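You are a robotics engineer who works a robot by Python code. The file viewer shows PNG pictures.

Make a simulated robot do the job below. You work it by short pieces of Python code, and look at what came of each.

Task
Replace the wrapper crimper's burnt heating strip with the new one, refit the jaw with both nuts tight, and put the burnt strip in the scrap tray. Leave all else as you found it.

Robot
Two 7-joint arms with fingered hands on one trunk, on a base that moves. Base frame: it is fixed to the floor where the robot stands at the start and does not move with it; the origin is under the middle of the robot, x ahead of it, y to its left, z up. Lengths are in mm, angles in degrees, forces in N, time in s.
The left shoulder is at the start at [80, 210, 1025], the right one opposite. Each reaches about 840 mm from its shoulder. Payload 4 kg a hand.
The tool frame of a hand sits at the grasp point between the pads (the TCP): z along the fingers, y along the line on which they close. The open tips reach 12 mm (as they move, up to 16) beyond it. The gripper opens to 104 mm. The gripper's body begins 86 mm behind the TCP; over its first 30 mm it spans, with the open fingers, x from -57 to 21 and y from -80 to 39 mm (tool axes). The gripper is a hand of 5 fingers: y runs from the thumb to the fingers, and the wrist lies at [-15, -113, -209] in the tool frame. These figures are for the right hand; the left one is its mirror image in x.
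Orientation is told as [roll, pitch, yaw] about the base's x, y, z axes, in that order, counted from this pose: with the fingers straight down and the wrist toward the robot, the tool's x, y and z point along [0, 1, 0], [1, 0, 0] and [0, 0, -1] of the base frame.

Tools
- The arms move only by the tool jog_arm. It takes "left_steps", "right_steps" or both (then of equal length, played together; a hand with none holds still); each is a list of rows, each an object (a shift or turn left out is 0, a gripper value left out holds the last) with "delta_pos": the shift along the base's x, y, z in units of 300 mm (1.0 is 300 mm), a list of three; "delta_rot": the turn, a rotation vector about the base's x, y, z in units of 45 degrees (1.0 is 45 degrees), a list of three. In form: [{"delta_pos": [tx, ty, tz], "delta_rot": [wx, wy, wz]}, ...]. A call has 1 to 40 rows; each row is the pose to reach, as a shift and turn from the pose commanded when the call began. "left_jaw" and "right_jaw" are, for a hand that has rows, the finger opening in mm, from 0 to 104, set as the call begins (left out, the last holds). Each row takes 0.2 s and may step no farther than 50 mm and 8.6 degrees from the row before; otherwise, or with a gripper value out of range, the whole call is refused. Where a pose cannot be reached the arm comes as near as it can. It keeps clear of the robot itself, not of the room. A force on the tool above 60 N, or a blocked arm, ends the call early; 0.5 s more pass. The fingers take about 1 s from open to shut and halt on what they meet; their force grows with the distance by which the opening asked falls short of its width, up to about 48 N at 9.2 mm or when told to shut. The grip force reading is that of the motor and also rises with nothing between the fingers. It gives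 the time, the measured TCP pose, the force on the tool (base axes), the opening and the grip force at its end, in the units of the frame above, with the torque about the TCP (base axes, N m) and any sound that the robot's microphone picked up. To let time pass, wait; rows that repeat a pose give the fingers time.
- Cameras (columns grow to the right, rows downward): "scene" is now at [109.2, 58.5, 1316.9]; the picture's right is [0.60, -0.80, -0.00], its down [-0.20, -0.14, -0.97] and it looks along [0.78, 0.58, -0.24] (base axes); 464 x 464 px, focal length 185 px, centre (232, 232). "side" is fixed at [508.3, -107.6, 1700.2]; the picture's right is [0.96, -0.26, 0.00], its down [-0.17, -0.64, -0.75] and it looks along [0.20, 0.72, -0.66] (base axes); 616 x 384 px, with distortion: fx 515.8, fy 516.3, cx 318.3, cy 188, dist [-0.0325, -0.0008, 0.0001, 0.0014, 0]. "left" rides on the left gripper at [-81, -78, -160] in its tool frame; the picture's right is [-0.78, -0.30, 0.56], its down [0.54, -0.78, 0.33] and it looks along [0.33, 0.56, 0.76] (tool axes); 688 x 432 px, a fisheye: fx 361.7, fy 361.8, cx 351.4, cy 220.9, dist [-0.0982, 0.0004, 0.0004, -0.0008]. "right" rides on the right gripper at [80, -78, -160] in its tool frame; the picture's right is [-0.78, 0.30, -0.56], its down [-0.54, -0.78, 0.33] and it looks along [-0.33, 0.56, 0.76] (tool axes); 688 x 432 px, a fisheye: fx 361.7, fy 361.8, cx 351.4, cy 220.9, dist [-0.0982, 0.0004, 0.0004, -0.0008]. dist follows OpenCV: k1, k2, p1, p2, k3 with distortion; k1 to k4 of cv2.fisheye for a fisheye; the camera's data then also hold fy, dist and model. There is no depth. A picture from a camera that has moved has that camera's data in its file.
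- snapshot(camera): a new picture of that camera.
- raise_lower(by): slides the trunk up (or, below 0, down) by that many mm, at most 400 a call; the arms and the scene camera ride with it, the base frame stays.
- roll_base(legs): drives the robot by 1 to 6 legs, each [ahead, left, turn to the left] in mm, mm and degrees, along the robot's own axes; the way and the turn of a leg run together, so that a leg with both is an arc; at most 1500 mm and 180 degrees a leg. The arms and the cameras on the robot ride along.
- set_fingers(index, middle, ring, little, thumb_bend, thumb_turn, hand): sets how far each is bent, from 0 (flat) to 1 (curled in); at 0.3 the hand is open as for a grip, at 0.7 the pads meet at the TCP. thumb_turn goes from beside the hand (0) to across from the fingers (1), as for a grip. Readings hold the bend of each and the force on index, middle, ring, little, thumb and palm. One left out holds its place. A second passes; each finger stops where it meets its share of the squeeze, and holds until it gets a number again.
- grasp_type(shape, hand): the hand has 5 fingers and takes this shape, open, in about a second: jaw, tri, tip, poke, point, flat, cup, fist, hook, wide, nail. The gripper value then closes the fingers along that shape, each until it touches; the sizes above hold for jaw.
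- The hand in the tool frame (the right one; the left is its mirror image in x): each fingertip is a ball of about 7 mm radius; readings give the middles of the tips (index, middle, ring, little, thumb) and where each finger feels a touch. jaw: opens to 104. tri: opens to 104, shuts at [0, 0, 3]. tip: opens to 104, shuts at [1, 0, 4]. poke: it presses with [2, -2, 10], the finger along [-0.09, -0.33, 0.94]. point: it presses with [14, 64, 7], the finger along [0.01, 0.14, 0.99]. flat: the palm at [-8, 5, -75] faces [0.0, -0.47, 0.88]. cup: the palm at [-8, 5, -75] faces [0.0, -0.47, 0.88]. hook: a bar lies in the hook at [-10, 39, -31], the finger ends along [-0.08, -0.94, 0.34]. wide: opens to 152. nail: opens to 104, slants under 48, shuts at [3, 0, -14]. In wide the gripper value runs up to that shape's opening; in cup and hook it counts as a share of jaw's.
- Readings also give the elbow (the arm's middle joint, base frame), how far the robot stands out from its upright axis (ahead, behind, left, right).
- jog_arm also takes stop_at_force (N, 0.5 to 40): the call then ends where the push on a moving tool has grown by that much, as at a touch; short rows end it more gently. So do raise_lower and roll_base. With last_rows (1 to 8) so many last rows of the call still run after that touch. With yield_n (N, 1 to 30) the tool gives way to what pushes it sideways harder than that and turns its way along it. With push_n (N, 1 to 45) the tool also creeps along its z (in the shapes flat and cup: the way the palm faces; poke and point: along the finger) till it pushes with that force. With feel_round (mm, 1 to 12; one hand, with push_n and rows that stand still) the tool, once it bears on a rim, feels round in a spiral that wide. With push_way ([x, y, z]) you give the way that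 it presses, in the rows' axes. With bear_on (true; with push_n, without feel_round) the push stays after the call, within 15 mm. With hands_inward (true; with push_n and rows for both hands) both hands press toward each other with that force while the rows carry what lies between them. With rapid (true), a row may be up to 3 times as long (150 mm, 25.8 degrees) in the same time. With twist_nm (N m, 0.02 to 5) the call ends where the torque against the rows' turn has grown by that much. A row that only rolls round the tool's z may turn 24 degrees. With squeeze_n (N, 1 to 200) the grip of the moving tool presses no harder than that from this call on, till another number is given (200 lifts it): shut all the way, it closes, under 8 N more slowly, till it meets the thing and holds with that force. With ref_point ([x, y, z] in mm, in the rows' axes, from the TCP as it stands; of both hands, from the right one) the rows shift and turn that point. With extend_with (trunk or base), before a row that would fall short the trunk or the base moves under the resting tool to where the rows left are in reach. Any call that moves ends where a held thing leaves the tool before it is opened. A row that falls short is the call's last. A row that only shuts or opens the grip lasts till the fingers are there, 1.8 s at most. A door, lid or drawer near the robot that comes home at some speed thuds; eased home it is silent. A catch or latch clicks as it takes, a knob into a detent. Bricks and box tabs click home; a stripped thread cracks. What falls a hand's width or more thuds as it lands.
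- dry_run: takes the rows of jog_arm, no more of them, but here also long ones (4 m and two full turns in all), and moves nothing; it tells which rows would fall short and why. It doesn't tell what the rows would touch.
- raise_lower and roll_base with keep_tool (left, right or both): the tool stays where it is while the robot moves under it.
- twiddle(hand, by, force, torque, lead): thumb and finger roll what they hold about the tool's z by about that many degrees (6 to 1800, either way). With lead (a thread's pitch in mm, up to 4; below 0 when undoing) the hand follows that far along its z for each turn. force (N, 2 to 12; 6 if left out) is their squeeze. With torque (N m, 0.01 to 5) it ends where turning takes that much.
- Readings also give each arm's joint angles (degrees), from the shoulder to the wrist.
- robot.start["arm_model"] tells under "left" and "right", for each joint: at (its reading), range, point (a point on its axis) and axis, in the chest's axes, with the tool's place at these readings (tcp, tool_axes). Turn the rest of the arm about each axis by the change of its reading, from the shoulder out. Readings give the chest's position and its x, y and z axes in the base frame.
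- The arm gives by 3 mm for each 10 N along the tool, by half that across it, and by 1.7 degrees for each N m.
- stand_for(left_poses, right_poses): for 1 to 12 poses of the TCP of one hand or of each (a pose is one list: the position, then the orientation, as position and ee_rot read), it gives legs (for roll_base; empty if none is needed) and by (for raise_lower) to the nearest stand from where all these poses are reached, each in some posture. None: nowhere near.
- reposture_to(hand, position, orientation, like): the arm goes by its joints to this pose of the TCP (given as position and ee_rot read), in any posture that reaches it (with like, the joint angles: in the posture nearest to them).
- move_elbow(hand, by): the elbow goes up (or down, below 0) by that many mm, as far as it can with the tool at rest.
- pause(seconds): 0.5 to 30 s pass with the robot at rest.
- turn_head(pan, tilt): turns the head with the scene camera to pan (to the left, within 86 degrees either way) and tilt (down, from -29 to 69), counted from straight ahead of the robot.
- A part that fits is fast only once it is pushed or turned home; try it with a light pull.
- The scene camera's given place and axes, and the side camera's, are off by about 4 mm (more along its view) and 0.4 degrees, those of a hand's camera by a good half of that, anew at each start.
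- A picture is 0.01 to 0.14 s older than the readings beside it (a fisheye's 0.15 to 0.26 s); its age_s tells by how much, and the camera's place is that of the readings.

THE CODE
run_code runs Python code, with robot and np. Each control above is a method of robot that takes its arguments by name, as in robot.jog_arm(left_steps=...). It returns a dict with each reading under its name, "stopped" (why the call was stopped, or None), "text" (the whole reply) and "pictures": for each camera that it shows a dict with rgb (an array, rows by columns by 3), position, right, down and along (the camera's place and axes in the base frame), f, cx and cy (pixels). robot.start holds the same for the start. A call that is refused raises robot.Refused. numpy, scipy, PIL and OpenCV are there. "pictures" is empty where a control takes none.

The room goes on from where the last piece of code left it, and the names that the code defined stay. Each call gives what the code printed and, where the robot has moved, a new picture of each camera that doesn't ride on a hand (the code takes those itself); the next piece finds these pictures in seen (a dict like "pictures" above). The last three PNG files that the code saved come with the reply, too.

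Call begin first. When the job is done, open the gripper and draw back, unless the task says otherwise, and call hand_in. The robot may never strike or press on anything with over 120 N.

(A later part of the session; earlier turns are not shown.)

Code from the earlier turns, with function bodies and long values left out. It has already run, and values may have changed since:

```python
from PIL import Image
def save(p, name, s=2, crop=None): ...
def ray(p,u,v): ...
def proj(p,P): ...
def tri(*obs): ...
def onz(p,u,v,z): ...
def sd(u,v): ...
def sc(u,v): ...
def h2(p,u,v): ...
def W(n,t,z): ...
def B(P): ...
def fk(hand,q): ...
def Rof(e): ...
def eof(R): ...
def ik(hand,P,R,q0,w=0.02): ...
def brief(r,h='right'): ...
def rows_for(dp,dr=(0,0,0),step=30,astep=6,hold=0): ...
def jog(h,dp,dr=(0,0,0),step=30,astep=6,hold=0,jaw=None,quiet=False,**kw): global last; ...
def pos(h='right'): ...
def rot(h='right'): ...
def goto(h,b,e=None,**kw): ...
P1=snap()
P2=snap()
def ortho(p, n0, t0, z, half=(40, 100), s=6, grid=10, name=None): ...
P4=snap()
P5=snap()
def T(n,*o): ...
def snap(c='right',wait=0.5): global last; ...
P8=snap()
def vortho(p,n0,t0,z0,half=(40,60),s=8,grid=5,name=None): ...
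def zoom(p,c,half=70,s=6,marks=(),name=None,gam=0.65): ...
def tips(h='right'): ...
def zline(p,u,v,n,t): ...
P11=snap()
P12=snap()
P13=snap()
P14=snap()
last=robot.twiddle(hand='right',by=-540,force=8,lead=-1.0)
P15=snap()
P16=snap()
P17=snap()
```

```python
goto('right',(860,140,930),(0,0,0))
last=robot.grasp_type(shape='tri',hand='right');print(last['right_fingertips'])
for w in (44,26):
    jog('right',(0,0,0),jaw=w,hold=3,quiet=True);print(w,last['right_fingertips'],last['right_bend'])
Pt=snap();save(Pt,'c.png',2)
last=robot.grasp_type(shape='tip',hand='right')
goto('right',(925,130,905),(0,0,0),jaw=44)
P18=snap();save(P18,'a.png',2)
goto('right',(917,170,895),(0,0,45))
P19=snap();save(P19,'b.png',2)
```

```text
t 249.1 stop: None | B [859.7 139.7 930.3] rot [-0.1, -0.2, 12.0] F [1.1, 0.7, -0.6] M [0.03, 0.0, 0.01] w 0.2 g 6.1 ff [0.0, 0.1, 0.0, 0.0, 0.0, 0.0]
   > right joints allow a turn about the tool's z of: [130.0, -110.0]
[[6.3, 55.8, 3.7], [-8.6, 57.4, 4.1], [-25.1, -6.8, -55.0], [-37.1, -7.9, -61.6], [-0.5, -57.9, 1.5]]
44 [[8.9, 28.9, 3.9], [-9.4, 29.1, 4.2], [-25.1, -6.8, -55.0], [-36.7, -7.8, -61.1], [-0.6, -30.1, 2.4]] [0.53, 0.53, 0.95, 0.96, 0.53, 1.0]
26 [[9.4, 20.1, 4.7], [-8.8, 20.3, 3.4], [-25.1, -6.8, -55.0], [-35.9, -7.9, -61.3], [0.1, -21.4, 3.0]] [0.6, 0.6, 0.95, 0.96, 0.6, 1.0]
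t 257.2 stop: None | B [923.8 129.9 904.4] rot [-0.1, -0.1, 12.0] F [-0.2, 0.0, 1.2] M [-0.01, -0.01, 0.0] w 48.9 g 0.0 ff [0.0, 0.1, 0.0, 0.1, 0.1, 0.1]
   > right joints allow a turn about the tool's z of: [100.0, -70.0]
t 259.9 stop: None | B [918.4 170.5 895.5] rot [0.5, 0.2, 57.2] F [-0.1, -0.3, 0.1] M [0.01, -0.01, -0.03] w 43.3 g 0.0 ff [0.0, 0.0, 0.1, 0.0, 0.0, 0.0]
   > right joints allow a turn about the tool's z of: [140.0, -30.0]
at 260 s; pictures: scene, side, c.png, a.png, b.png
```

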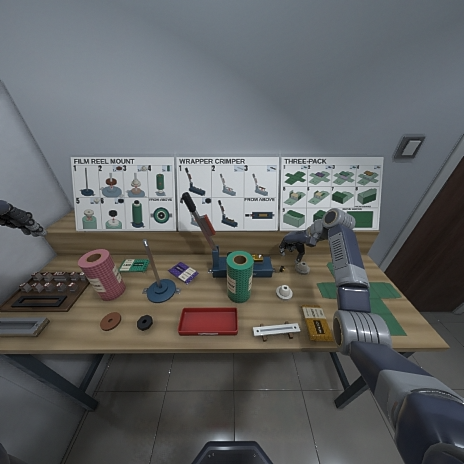

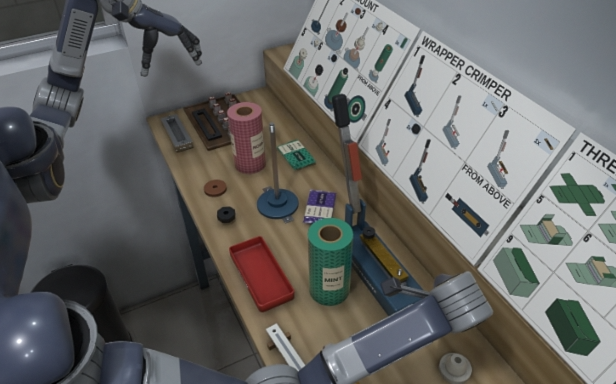

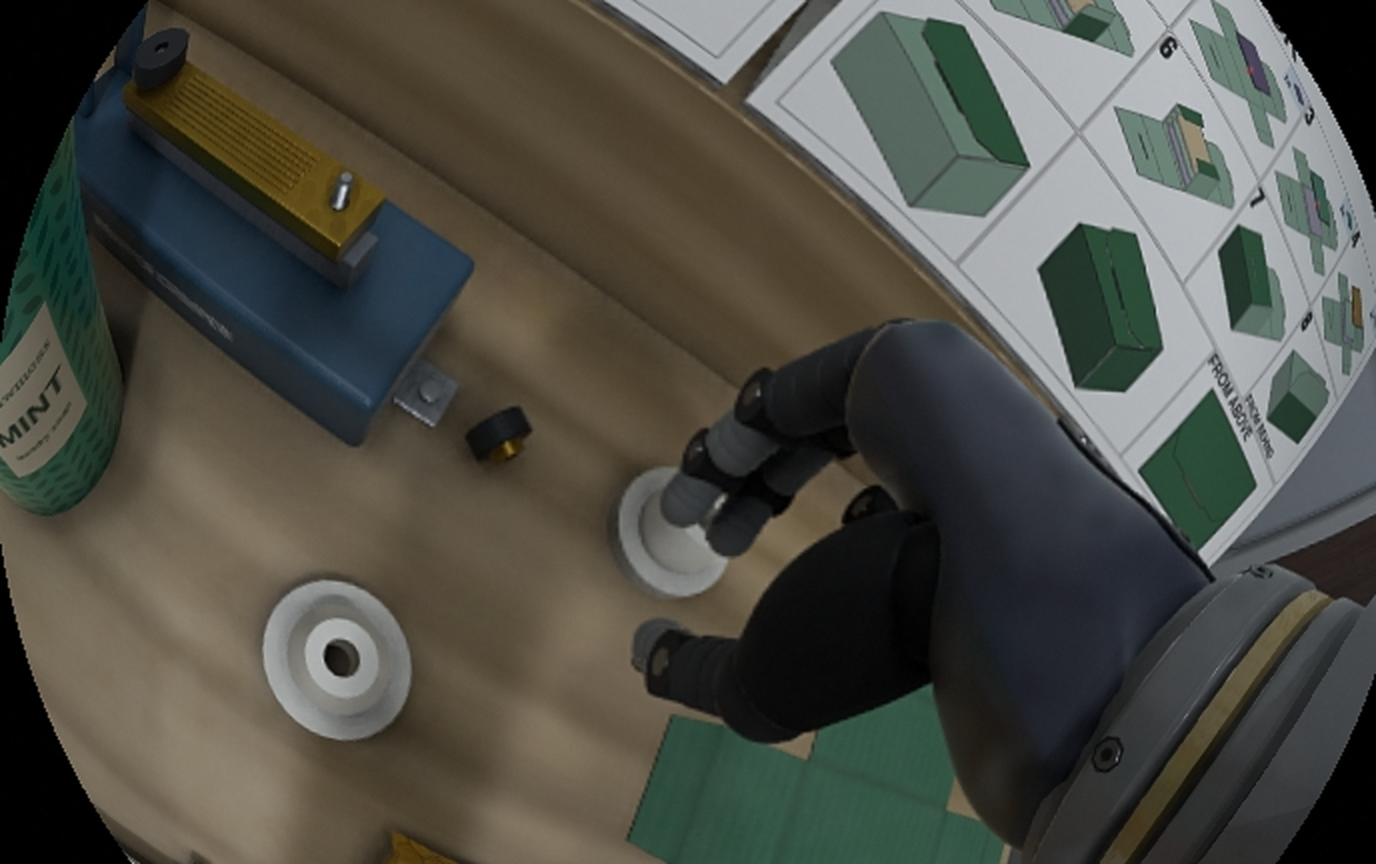

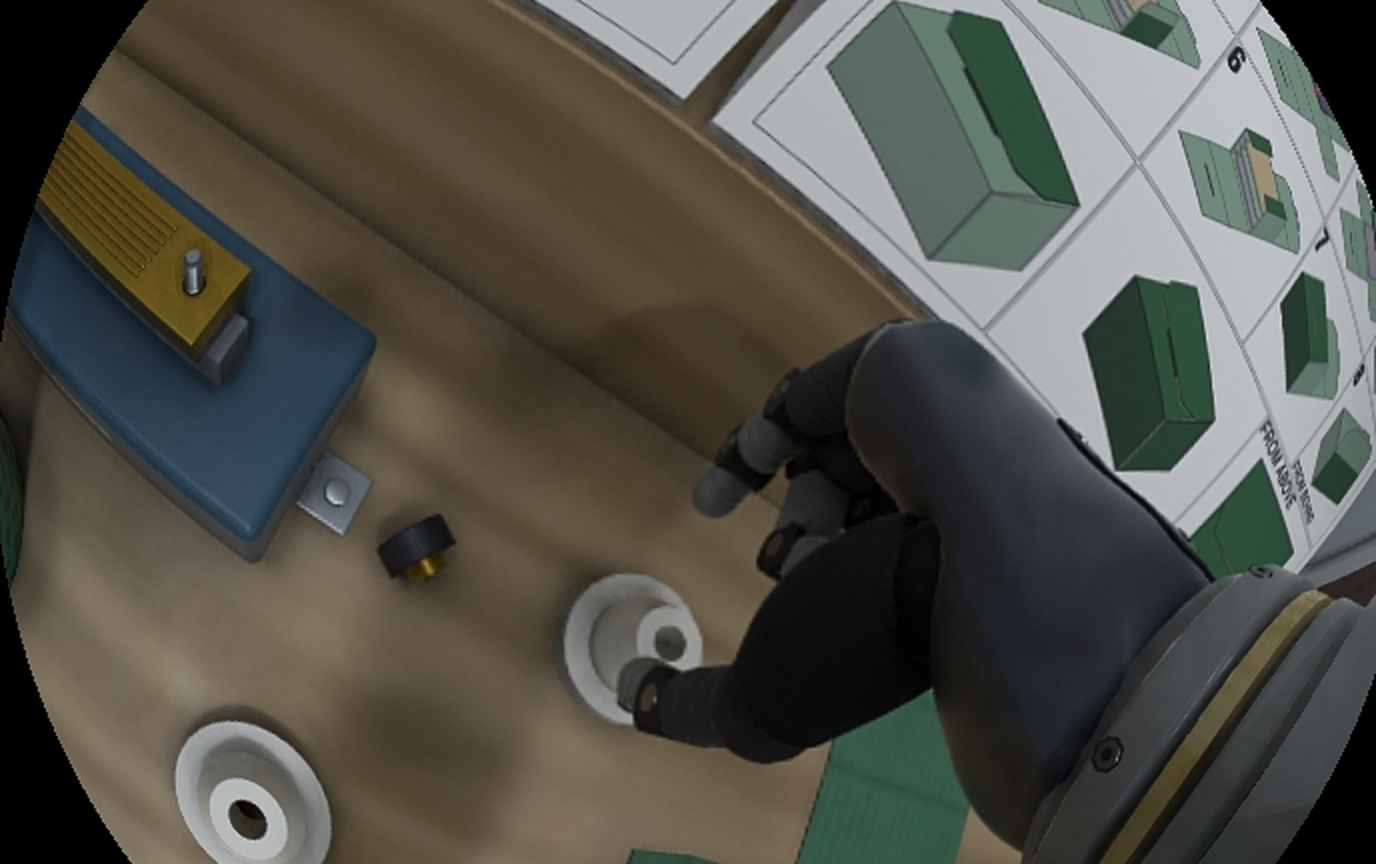

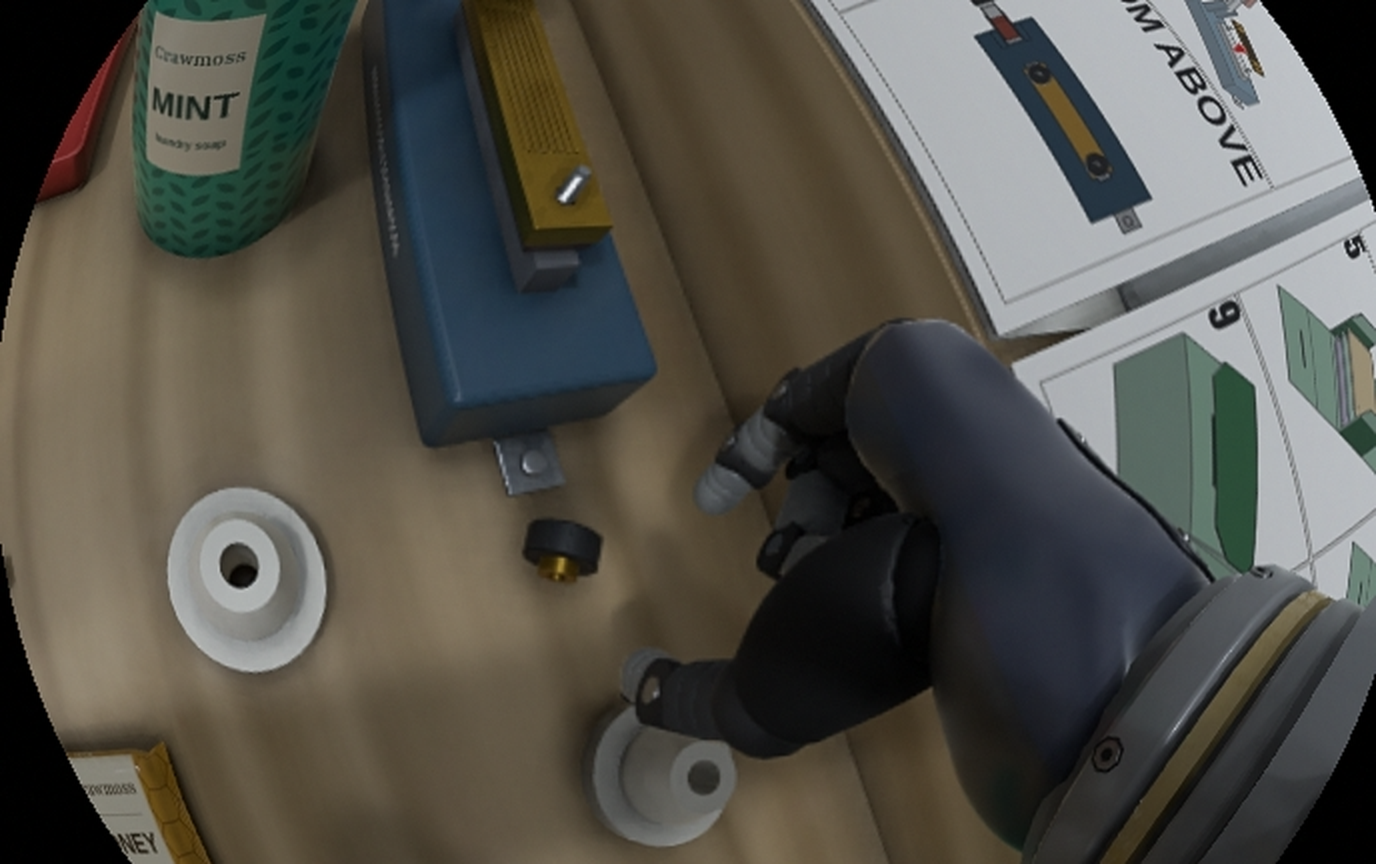

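```python
T('studtop',h2(P16,596,592),h2(P17,455,45),h2(Pt,346,177),h2(P18,193,256),h2(P19,583,172))
ims=[ortho(p,918,195,832,half=(30,35),s=8,grid=5) for p in (P17,Pt,P18,P19)]
Image.fromarray(np.vstack([np.hstack(ims[:2]),np.hstack(ims[2:])])).save('a.png')
```

```text
studtop [916.  288.  912.1] [1.1, 0.9, 0.4, 0.8, 0.8]
at 260 s; pictures: a.png
```

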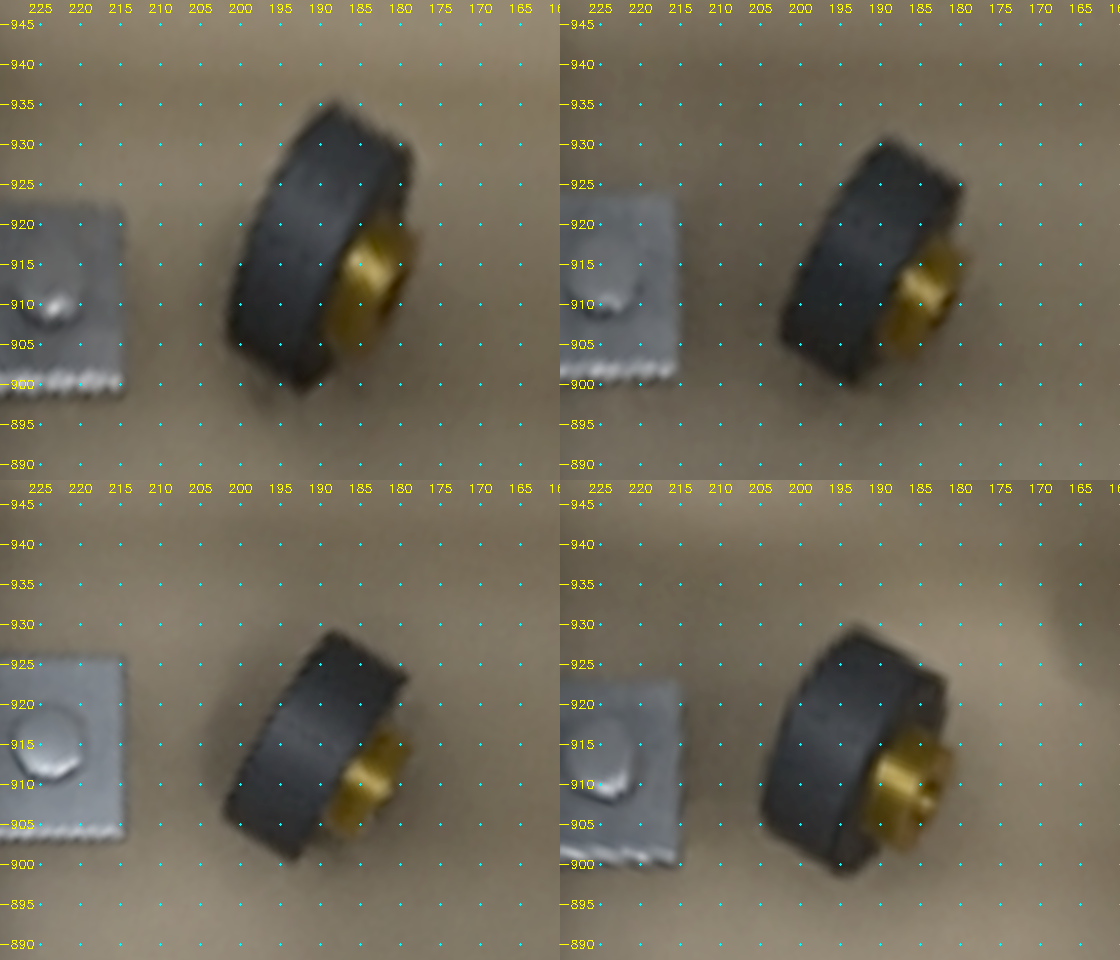

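```python
goto('right',(921,200,895),(0,0,-31),jaw=0,squeeze_n=3)
goto('right',(924,206,866),(0,0,-31),step=10,stop_at_force=3)
P20=snap();save(P20,'a.png',2);print(last['right_fingertips'])
```

```text
t 263.4 stop: None | B [920.6 202.1 894.9] rot [-0.1, 0.2, -19.2] F [-0.2, -0.5, 0.6] M [0.03, 0.01, -0.02] w 0.0 g 2.9 ff [0.1, 0.1, 0.1, 0.0, 0.0, 0.0]
   > right joints allow a turn about the tool's z of: [60.0, -110.0]
t 265.0 stop: None | B [923.2 203.4 865.9] rot [-0.1, -0.1, -18.7] F [0.5, 0.2, -0.9] M [0.01, 0.0, -0.01] w 0.0 g 2.9 ff [0.0, 0.0, 0.1, 0.1, 0.0, 0.0]
   > right joints allow a turn about the tool's z of: [60.0, -110.0]
[[2.5, 5.3, 3.4], [-9.5, -4.1, -52.9], [-24.2, -5.5, -59.9], [-36.0, -7.1, -67.4], [0.0, -7.4, 2.4]]
at 265 s; pictures: scene, side, a.png
```

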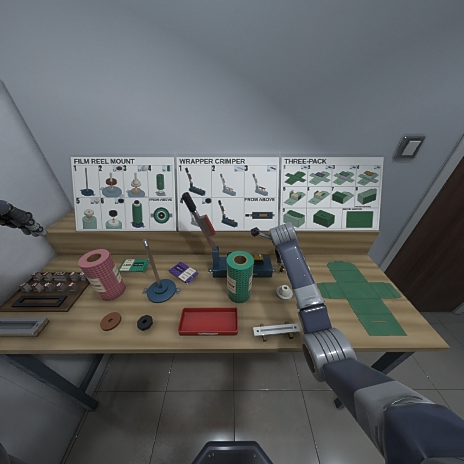

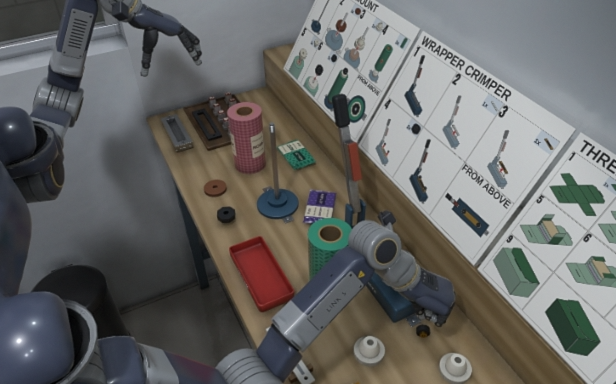

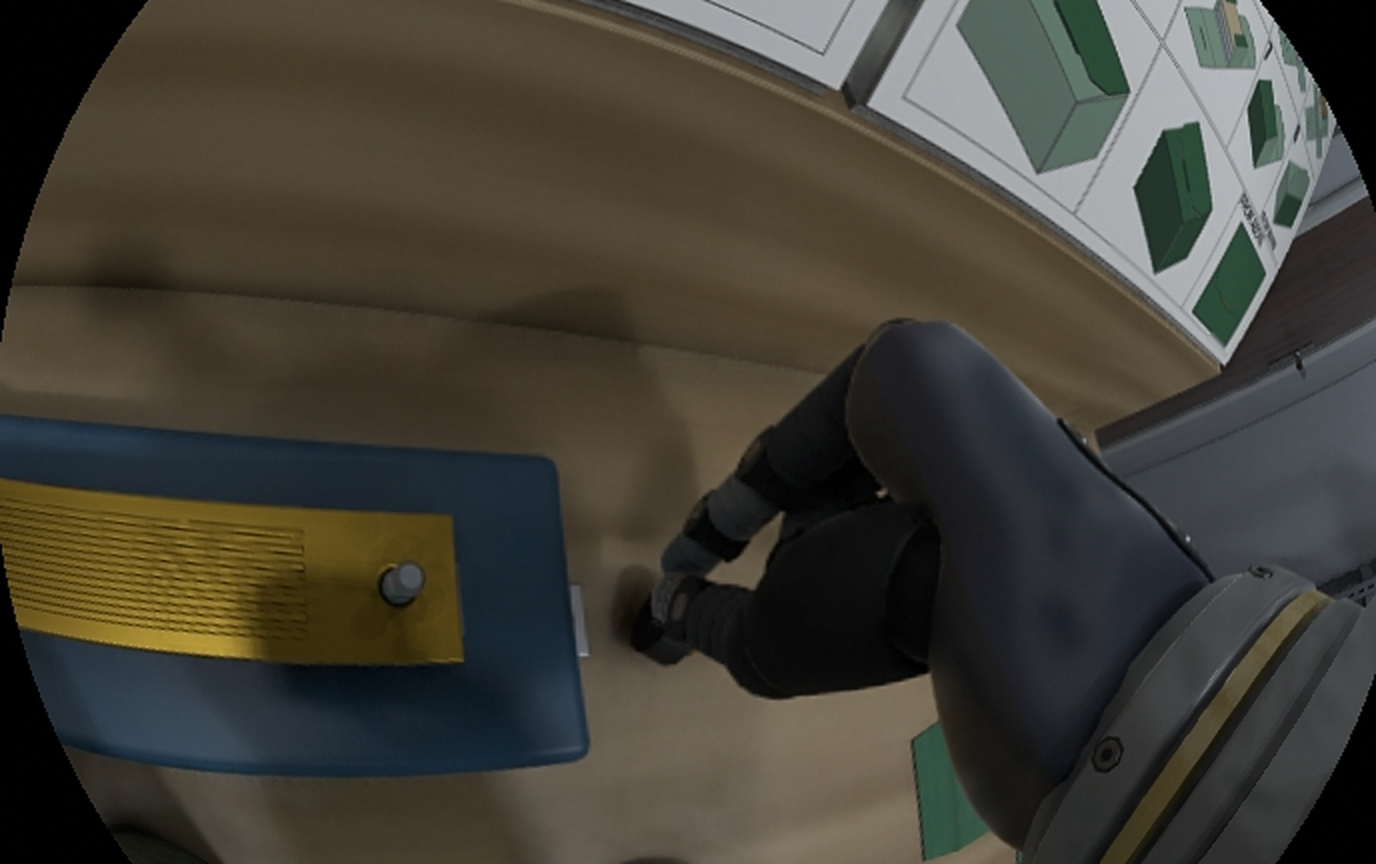

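```python
goto('right',(925,207,845.5),(0,0,-31),step=6,stop_at_force=3)
jog('right',W(-0.52*21,-0.855*21,1.5),step=3,stop_at_force=4)
jog('right',W(0.52*5,0.855*5,45),step=15)
goto('right',(912,160,895),(0,0,0),jaw=44)
P21=snap();save(P21,'a.png',2)
```

```text
t 266.8 stop: None | B [924.3 208.4 845.8] rot [-0.1, -0.1, -18.7] F [0.2, 0.3, -0.3] M [0.0, 0.04, -0.01] w 0.0 g 2.9 ff [0.0, 0.0, 0.1, 0.1, 0.0, 0.0]
   > right joints allow a turn about the tool's z of: [60.0, -110.0]
t 268.8 stop: None | B [914.4 190.1 846.7] rot [-0.2, 0.0, -19.2] F [-0.2, -0.2, -0.9] M [0.06, -0.02, 0.02] w 0.0 g 3.0 ff [0.1, 0.0, 0.0, 0.0, 0.0, 0.0]
   > right joints allow a turn about the tool's z of: [70.0, -110.0]
t 269.9 stop: None | B [917.  193.4 892.2] rot [-0.2, -0.1, -19.2] F [0.4, 0.3, 0.7] M [-0.01, -0.01, 0.01] w 0.0 g 3.1 ff [0.0, 0.0, 0.0, 0.0, 0.0, 0.1]
   > right joints allow a turn about the tool's z of: [70.0, -110.0]
t 271.6 stop: None | B [911.6 161.3 894.9] rot [0.5, 0.3, 12.4] F [-0.2, 1.6, 0.2] M [-0.03, 0.0, -0.01] w 44.4 g 0.1 ff [0.1, 0.0, 0.0, 0.2, 0.1, 0.0]
   > right joints allow a turn about the tool's z of: [100.0, -80.0]
at 272 s; pictures: scene, side, a.png
```

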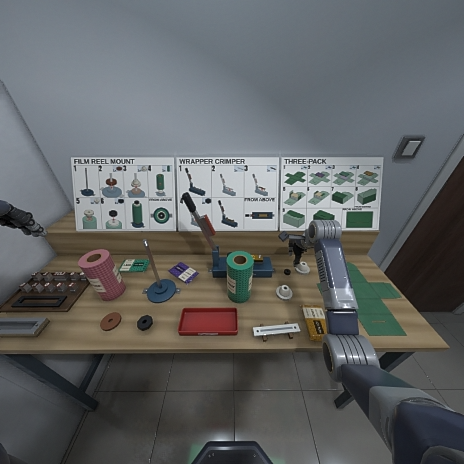

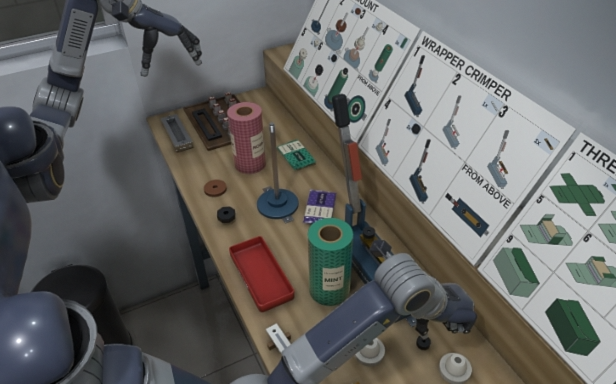

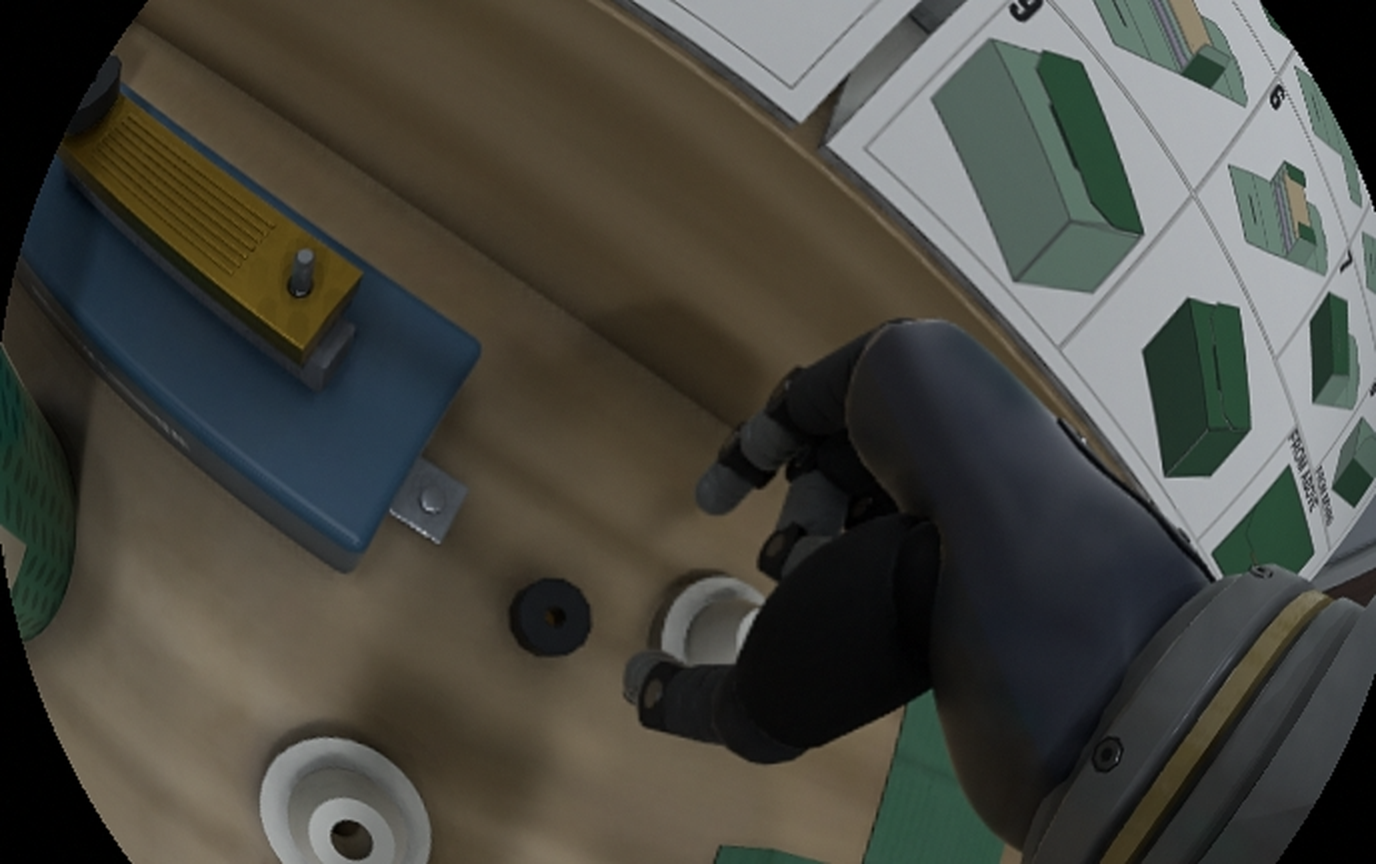

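```python
goto('right',(850,130,890),(0,0,0))
P22=snap()
ims=[ortho(p,902,170,836,half=(30,35),s=8,grid=5) for p in (P21,P22)]
Image.fromarray(np.hstack(ims)).save('a.png')
save(P22,'b.png',2)
T('padlowF',h2(P2,112,124),h2(P4,118,112),h2(P5,279,294),h2(P8,171,61),h2(P16,160,99))
T('padlowB',h2(P2,148,90),h2(P4,165,68),h2(P5,322,246),h2(P8,235,15),h2(P16,217,52))
T('cheekF',h2(P4,132,283),h2(P5,277,432),h2(P8,174,286),h2(P16,169,297))
T('padtop',h2(P1,225,172),sd(872,362),sc(459,206))
T('handle',h2(P1,213,95),sd(856,318))
```

```text
t 273.1 stop: None | B [849.9 128.7 890.3] rot [-0.2, -0.5, 11.8] F [0.5, 0.1, 0.6] M [0.01, -0.04, -0.03] w 44.4 g 0.0 ff [0.0, 0.0, 0.1, 0.0, 0.0, 0.0]
   > right joints allow a turn about the tool's z of: [140.0, -120.0]
padlowF [ 906.   457.3 1015.3] [2.0, 1.3, 0.7, 0.9, 0.2]
padlowB [ 922.6  456.3 1016.9] [1.6, 1.0, 1.3, 0.5, 0.3]
cheekF [900.8 450.4 945.7] [0.6, 0.4, 0.4, 0.6]
padtop [ 900.8  486.3 1093.7] [4.9, 0.8, 4.3]
handle [ 905.2  518.3 1113.1] [2.2, 2.2]
at 274 s; pictures: scene, side, a.png, b.png
```

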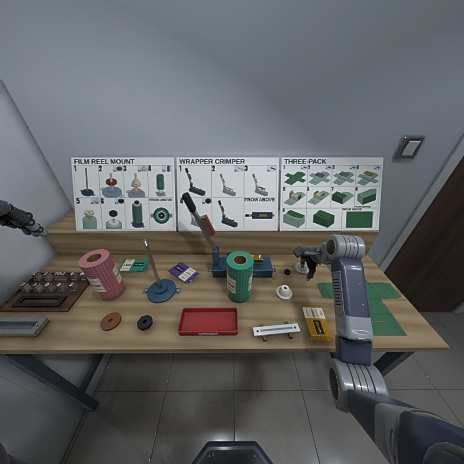

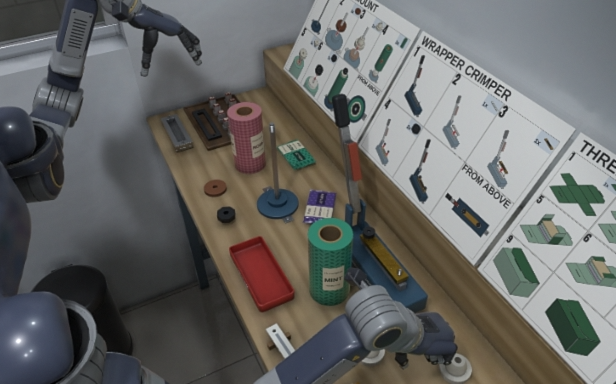

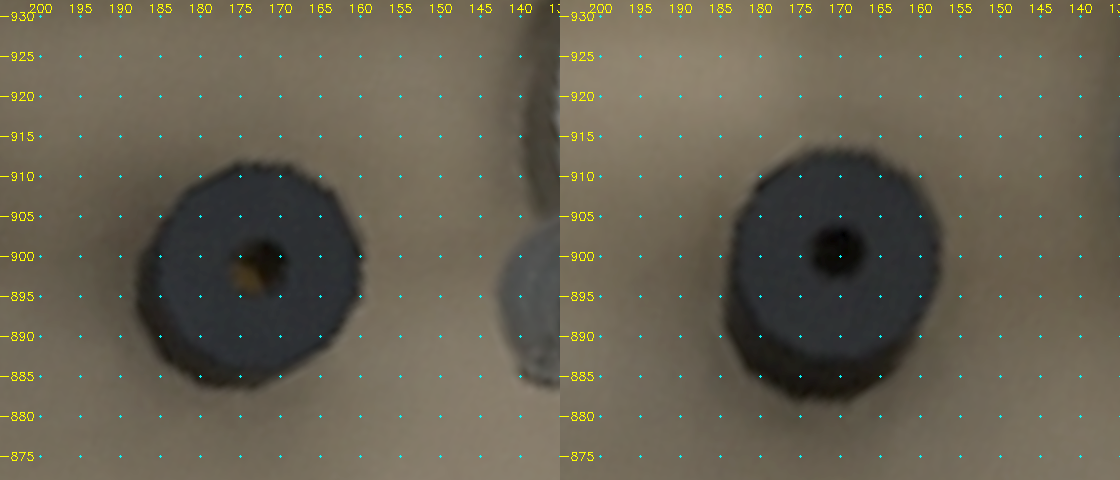

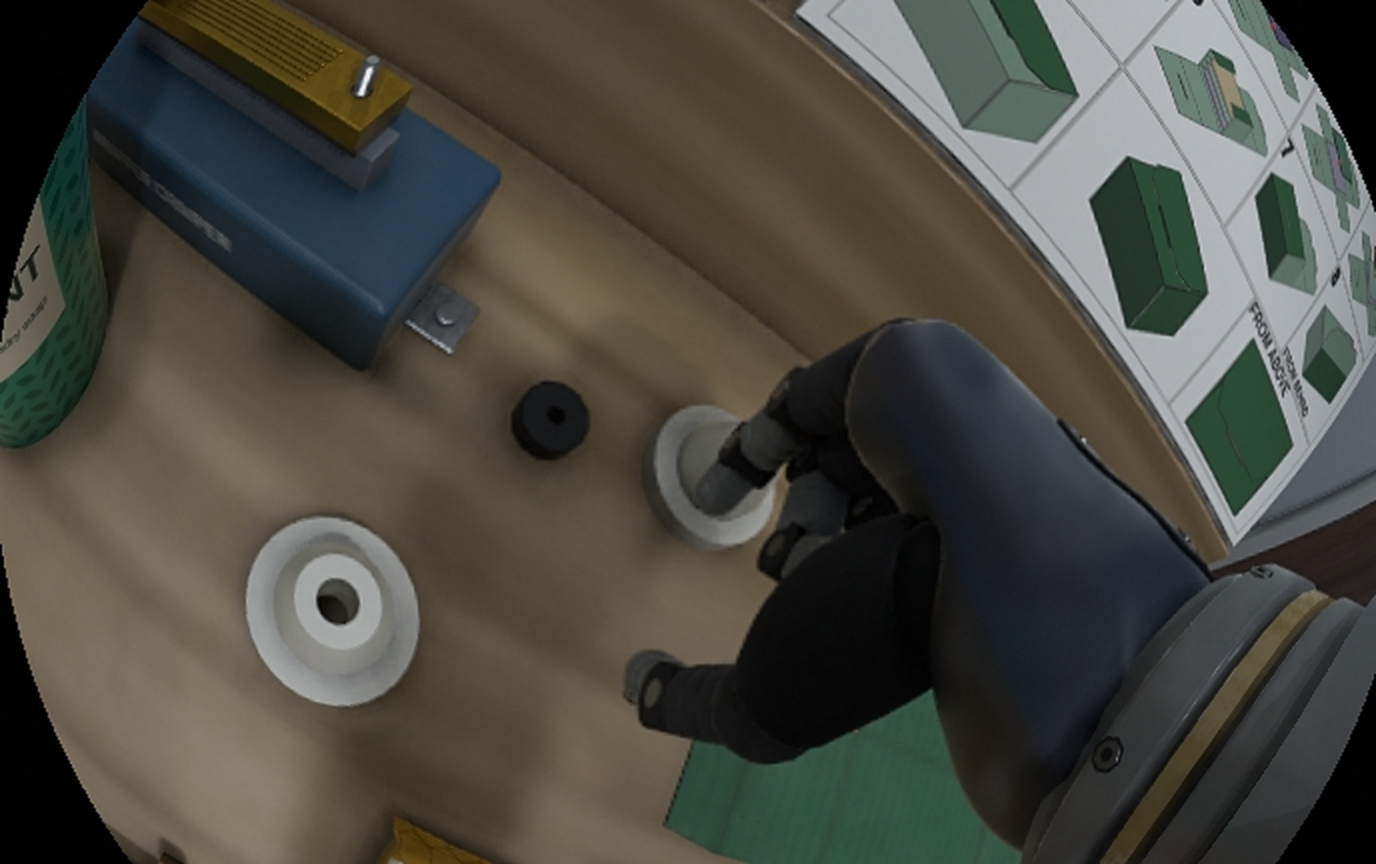

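```python
goto('right',(880,170,975),(0,0,0))
last=robot.grasp_type(shape='tri',hand='right')
goto('right',(916,300,975),(0,0,0),jaw=38)
goto('right',(916,404.5,945),(0,0,10),step=12,stop_at_force=3)
P23=snap();save(P23,'a.png',2);print(last['right_fingertips'])
last=robot.turn_head(pan=0,tilt=35)
p=snap('scene');save(p,'b.png',6,(170,170,320,310))
```

```text
t 274.7 stop: None | B [879.2 169.7 975.8] rot [-0.4, 0.3, 11.8] F [-0.2, -0.4, 0.2] M [0.01, 0.02, 0.02] w 44.4 g 0.0 ff [0.0, 0.0, 0.0, 0.1, 0.0, 0.0]
   > right joints allow a turn about the tool's z of: [110.0, -100.0]
t 277.5 stop: None | B [915.3 300.1 973.5] rot [0.2, 0.0, 12.3] F [0.5, 0.2, 0.0] M [0.03, 0.02, -0.02] w 37.0 g 0.0 ff [0.1, 0.0, 0.0, 0.0, 0.0, 0.1]
   > right joints allow a turn about the tool's z of: [80.0, -90.0]
t 282.9 stop: None | B [916.6 404.  946.7] rot [-0.3, 0.0, 22.1] F [0.0, 0.2, -0.2] M [0.0, -0.03, 0.0] w 38.5 g 0.1 ff [0.0, 0.0, 0.1, 0.1, 0.0, 0.0]
   > right joints allow a turn about the tool's z of: [70.0, -80.0]
[[8.4, 25.5, 4.0], [-9.3, 27.1, 4.3], [-25.1, -6.8, -55.4], [-36.0, -7.4, -62.5], [-0.2, -27.1, 3.6]]
at 285 s; pictures: scene, side, a.png, b.png
```

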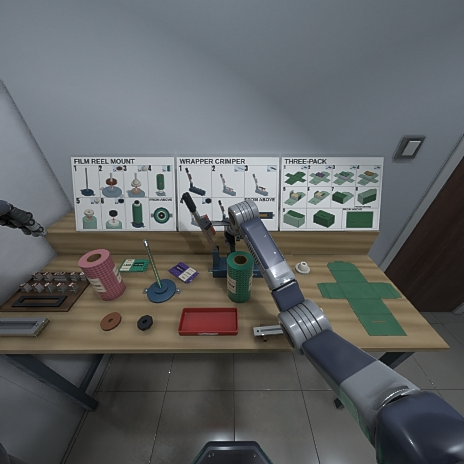

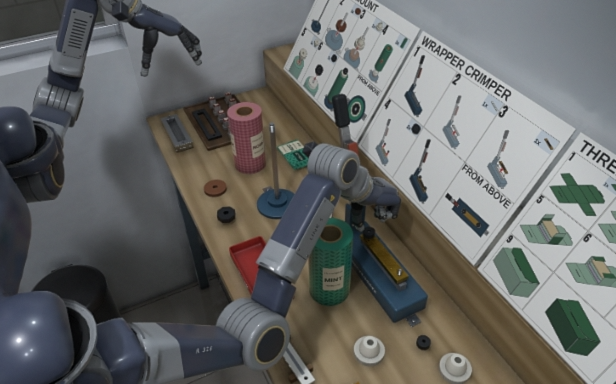

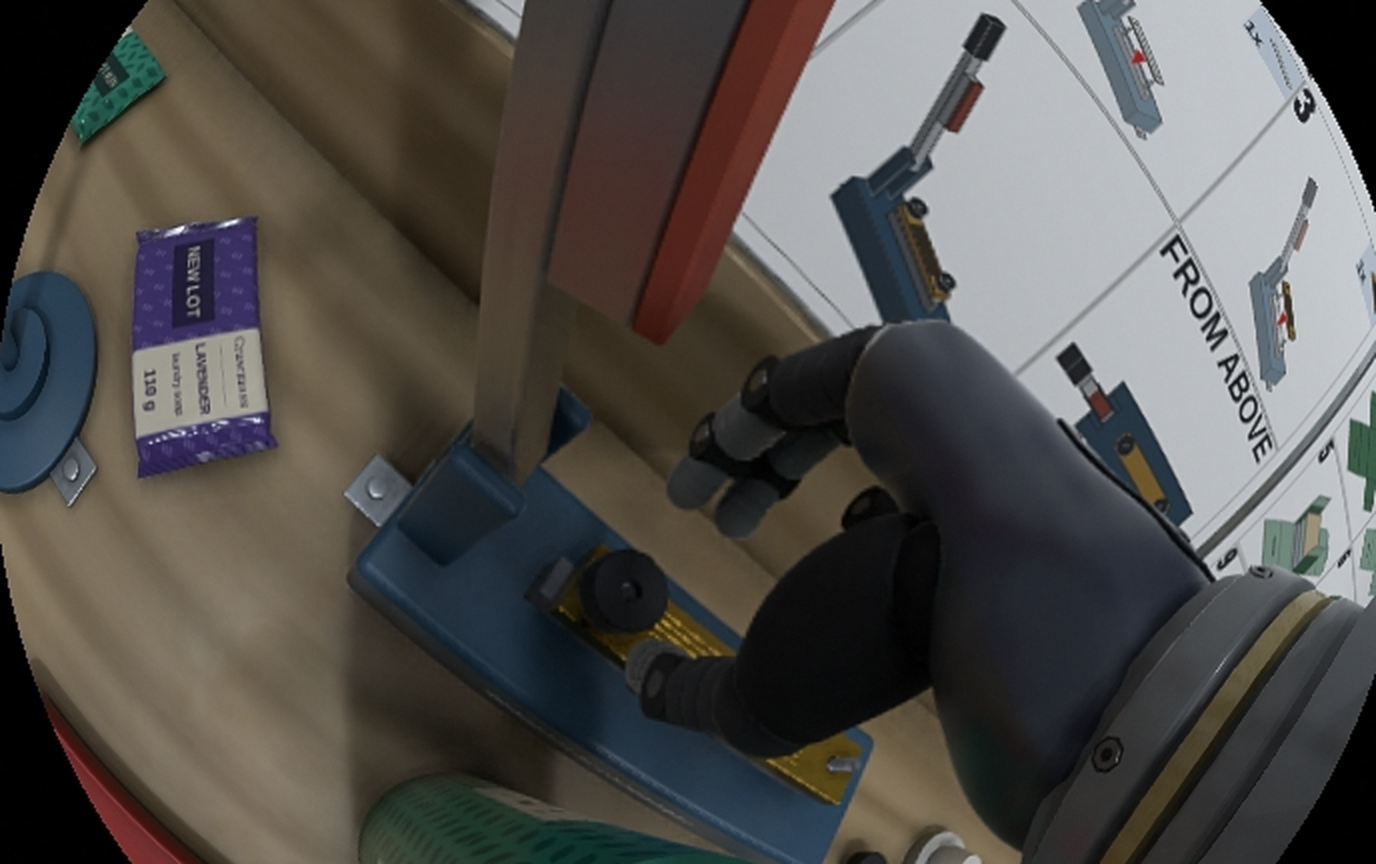

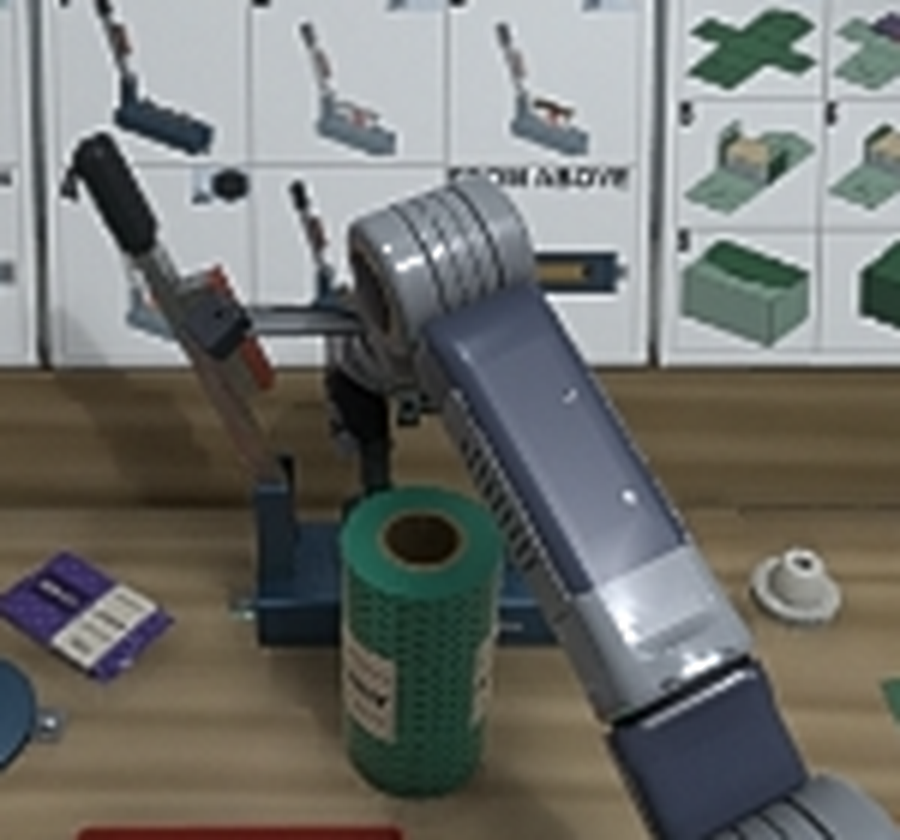

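```python
def clear(h='right'):
    e=np.array(last[h+'_elbow']);w=pos(h)+rot(h)@np.array([-15 if h=='right' else 15,-113,-209])
    c=W(806,372,987);best=1e9
    for s in np.linspace(0,1,30):
        x=e+(w-e)*s;d=x-c;dd=np.hypot(max(0,np.hypot(d[0],d[1])-40),max(0,d[2]));best=min(best,dd)
    print('elbow',B(e),'wrist',B(w),'roll clearance of axis',round(best),'q',last[h+'_joint angles'],'chest z',last['chest position'][2])
clear()
last=robot.move_elbow(hand='right',by=60);brief(last);clear()
```

```text
elbow [592.6 238.  993.6] wrist [ 807.7  370.5 1155.5] roll clearance of axis 120 q [-12.2, 62.6, -17.7, 59.8, 6.0, -84.7, 17.2] chest z 1146.1
t 286.3 stop: None | B [915.  404.2 944.6] rot [0.0, 0.0, 22.0] F [0.1, 0.7, -0.2] M [0.0, -0.02, 0.0] w 38.5 g 0.1 ff [0.0, 0.0, 0.1, 0.0, 0.0, 0.1]
elbow [ 621.7  150.9 1056.5] wrist [ 806.4  369.8 1153.6] roll clearance of axis 145 q [4.2, 74.0, -57.4, 60.2, 37.0, -77.7, 35.1] chest z 1146.0
at 286 s; pictures: scene, side
```

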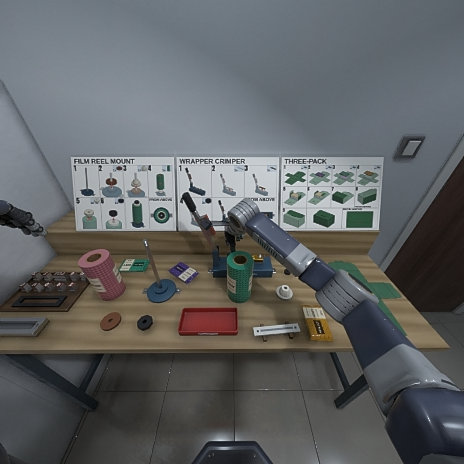

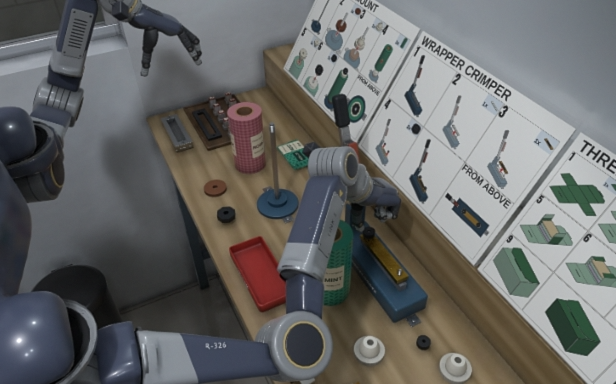

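```python
goto('right',(915.6,404.7,911.5),(0,0,10),step=8,stop_at_force=3)
jog('right',(0,0,0),(0,0,30),astep=4,stop_at_force=2.5,jaw=33)
Pa=snap();save(Pa,'a.png',2);clear()
jog('right',(0,0,0),(0,0,-48),astep=4,stop_at_force=2.5)
Pb=snap();save(Pb,'b.png',2);clear()
zoom(Pb,(335,290),80,6,[(x,7) for x in tips()]+[(W(915.8,404.7,912.5),0)],'c.png');
```

```text
t 288.1 stop: None | B [916.7 405.9 912.5] rot [0.0, 0.0, 22.0] F [0.4, 0.8, -0.4] M [-0.01, 0.0, -0.04] w 38.5 g 0.1 ff [0.0, 0.0, 0.1, 0.0, 0.0, 0.0]
   > right joints allow a turn about the tool's z of: [70.0, -70.0]
t 290.1 stop: None | B [917.1 406.  912.7] rot [0.1, -0.1, 52.0] F [0.4, -0.2, -0.6] M [0.0, 0.0, 0.0] w 33.7 g 0.2 ff [0.1, 0.1, 0.0, 0.0, 0.1, 0.0]
   > right joints allow a turn about the tool's z of: [100.0, -40.0]
elbow [ 610.7  137.8 1036.5] wrist [ 839.4  321.7 1121.5] roll clearance of axis 127 q [7.5, 70.8, -54.4, 54.3, 55.4, -67.6, -4.4] chest z 1145.8
t 293.6 stop: None | B [915.2 405.8 911.9] rot [0.2, -0.4, 4.1] F [0.4, -0.2, 0.2] M [-0.01, -0.01, -0.02] w 33.7 g 0.0 ff [0.1, 0.0, 0.0, 0.1, 0.1, 0.1]
   > right joints allow a turn about the tool's z of: [50.0, -90.0]
elbow [ 621.   177.6 1040.7] wrist [ 799.7  405.7 1120.1] roll clearance of axis 113 q [-0.4, 71.6, -59.1, 57.3, 26.3, -81.9, 55.0] chest z 1146.6
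zoom origin 255 210 scale 6
at 294 s; pictures: scene, side, a.png, b.png, c.png
```

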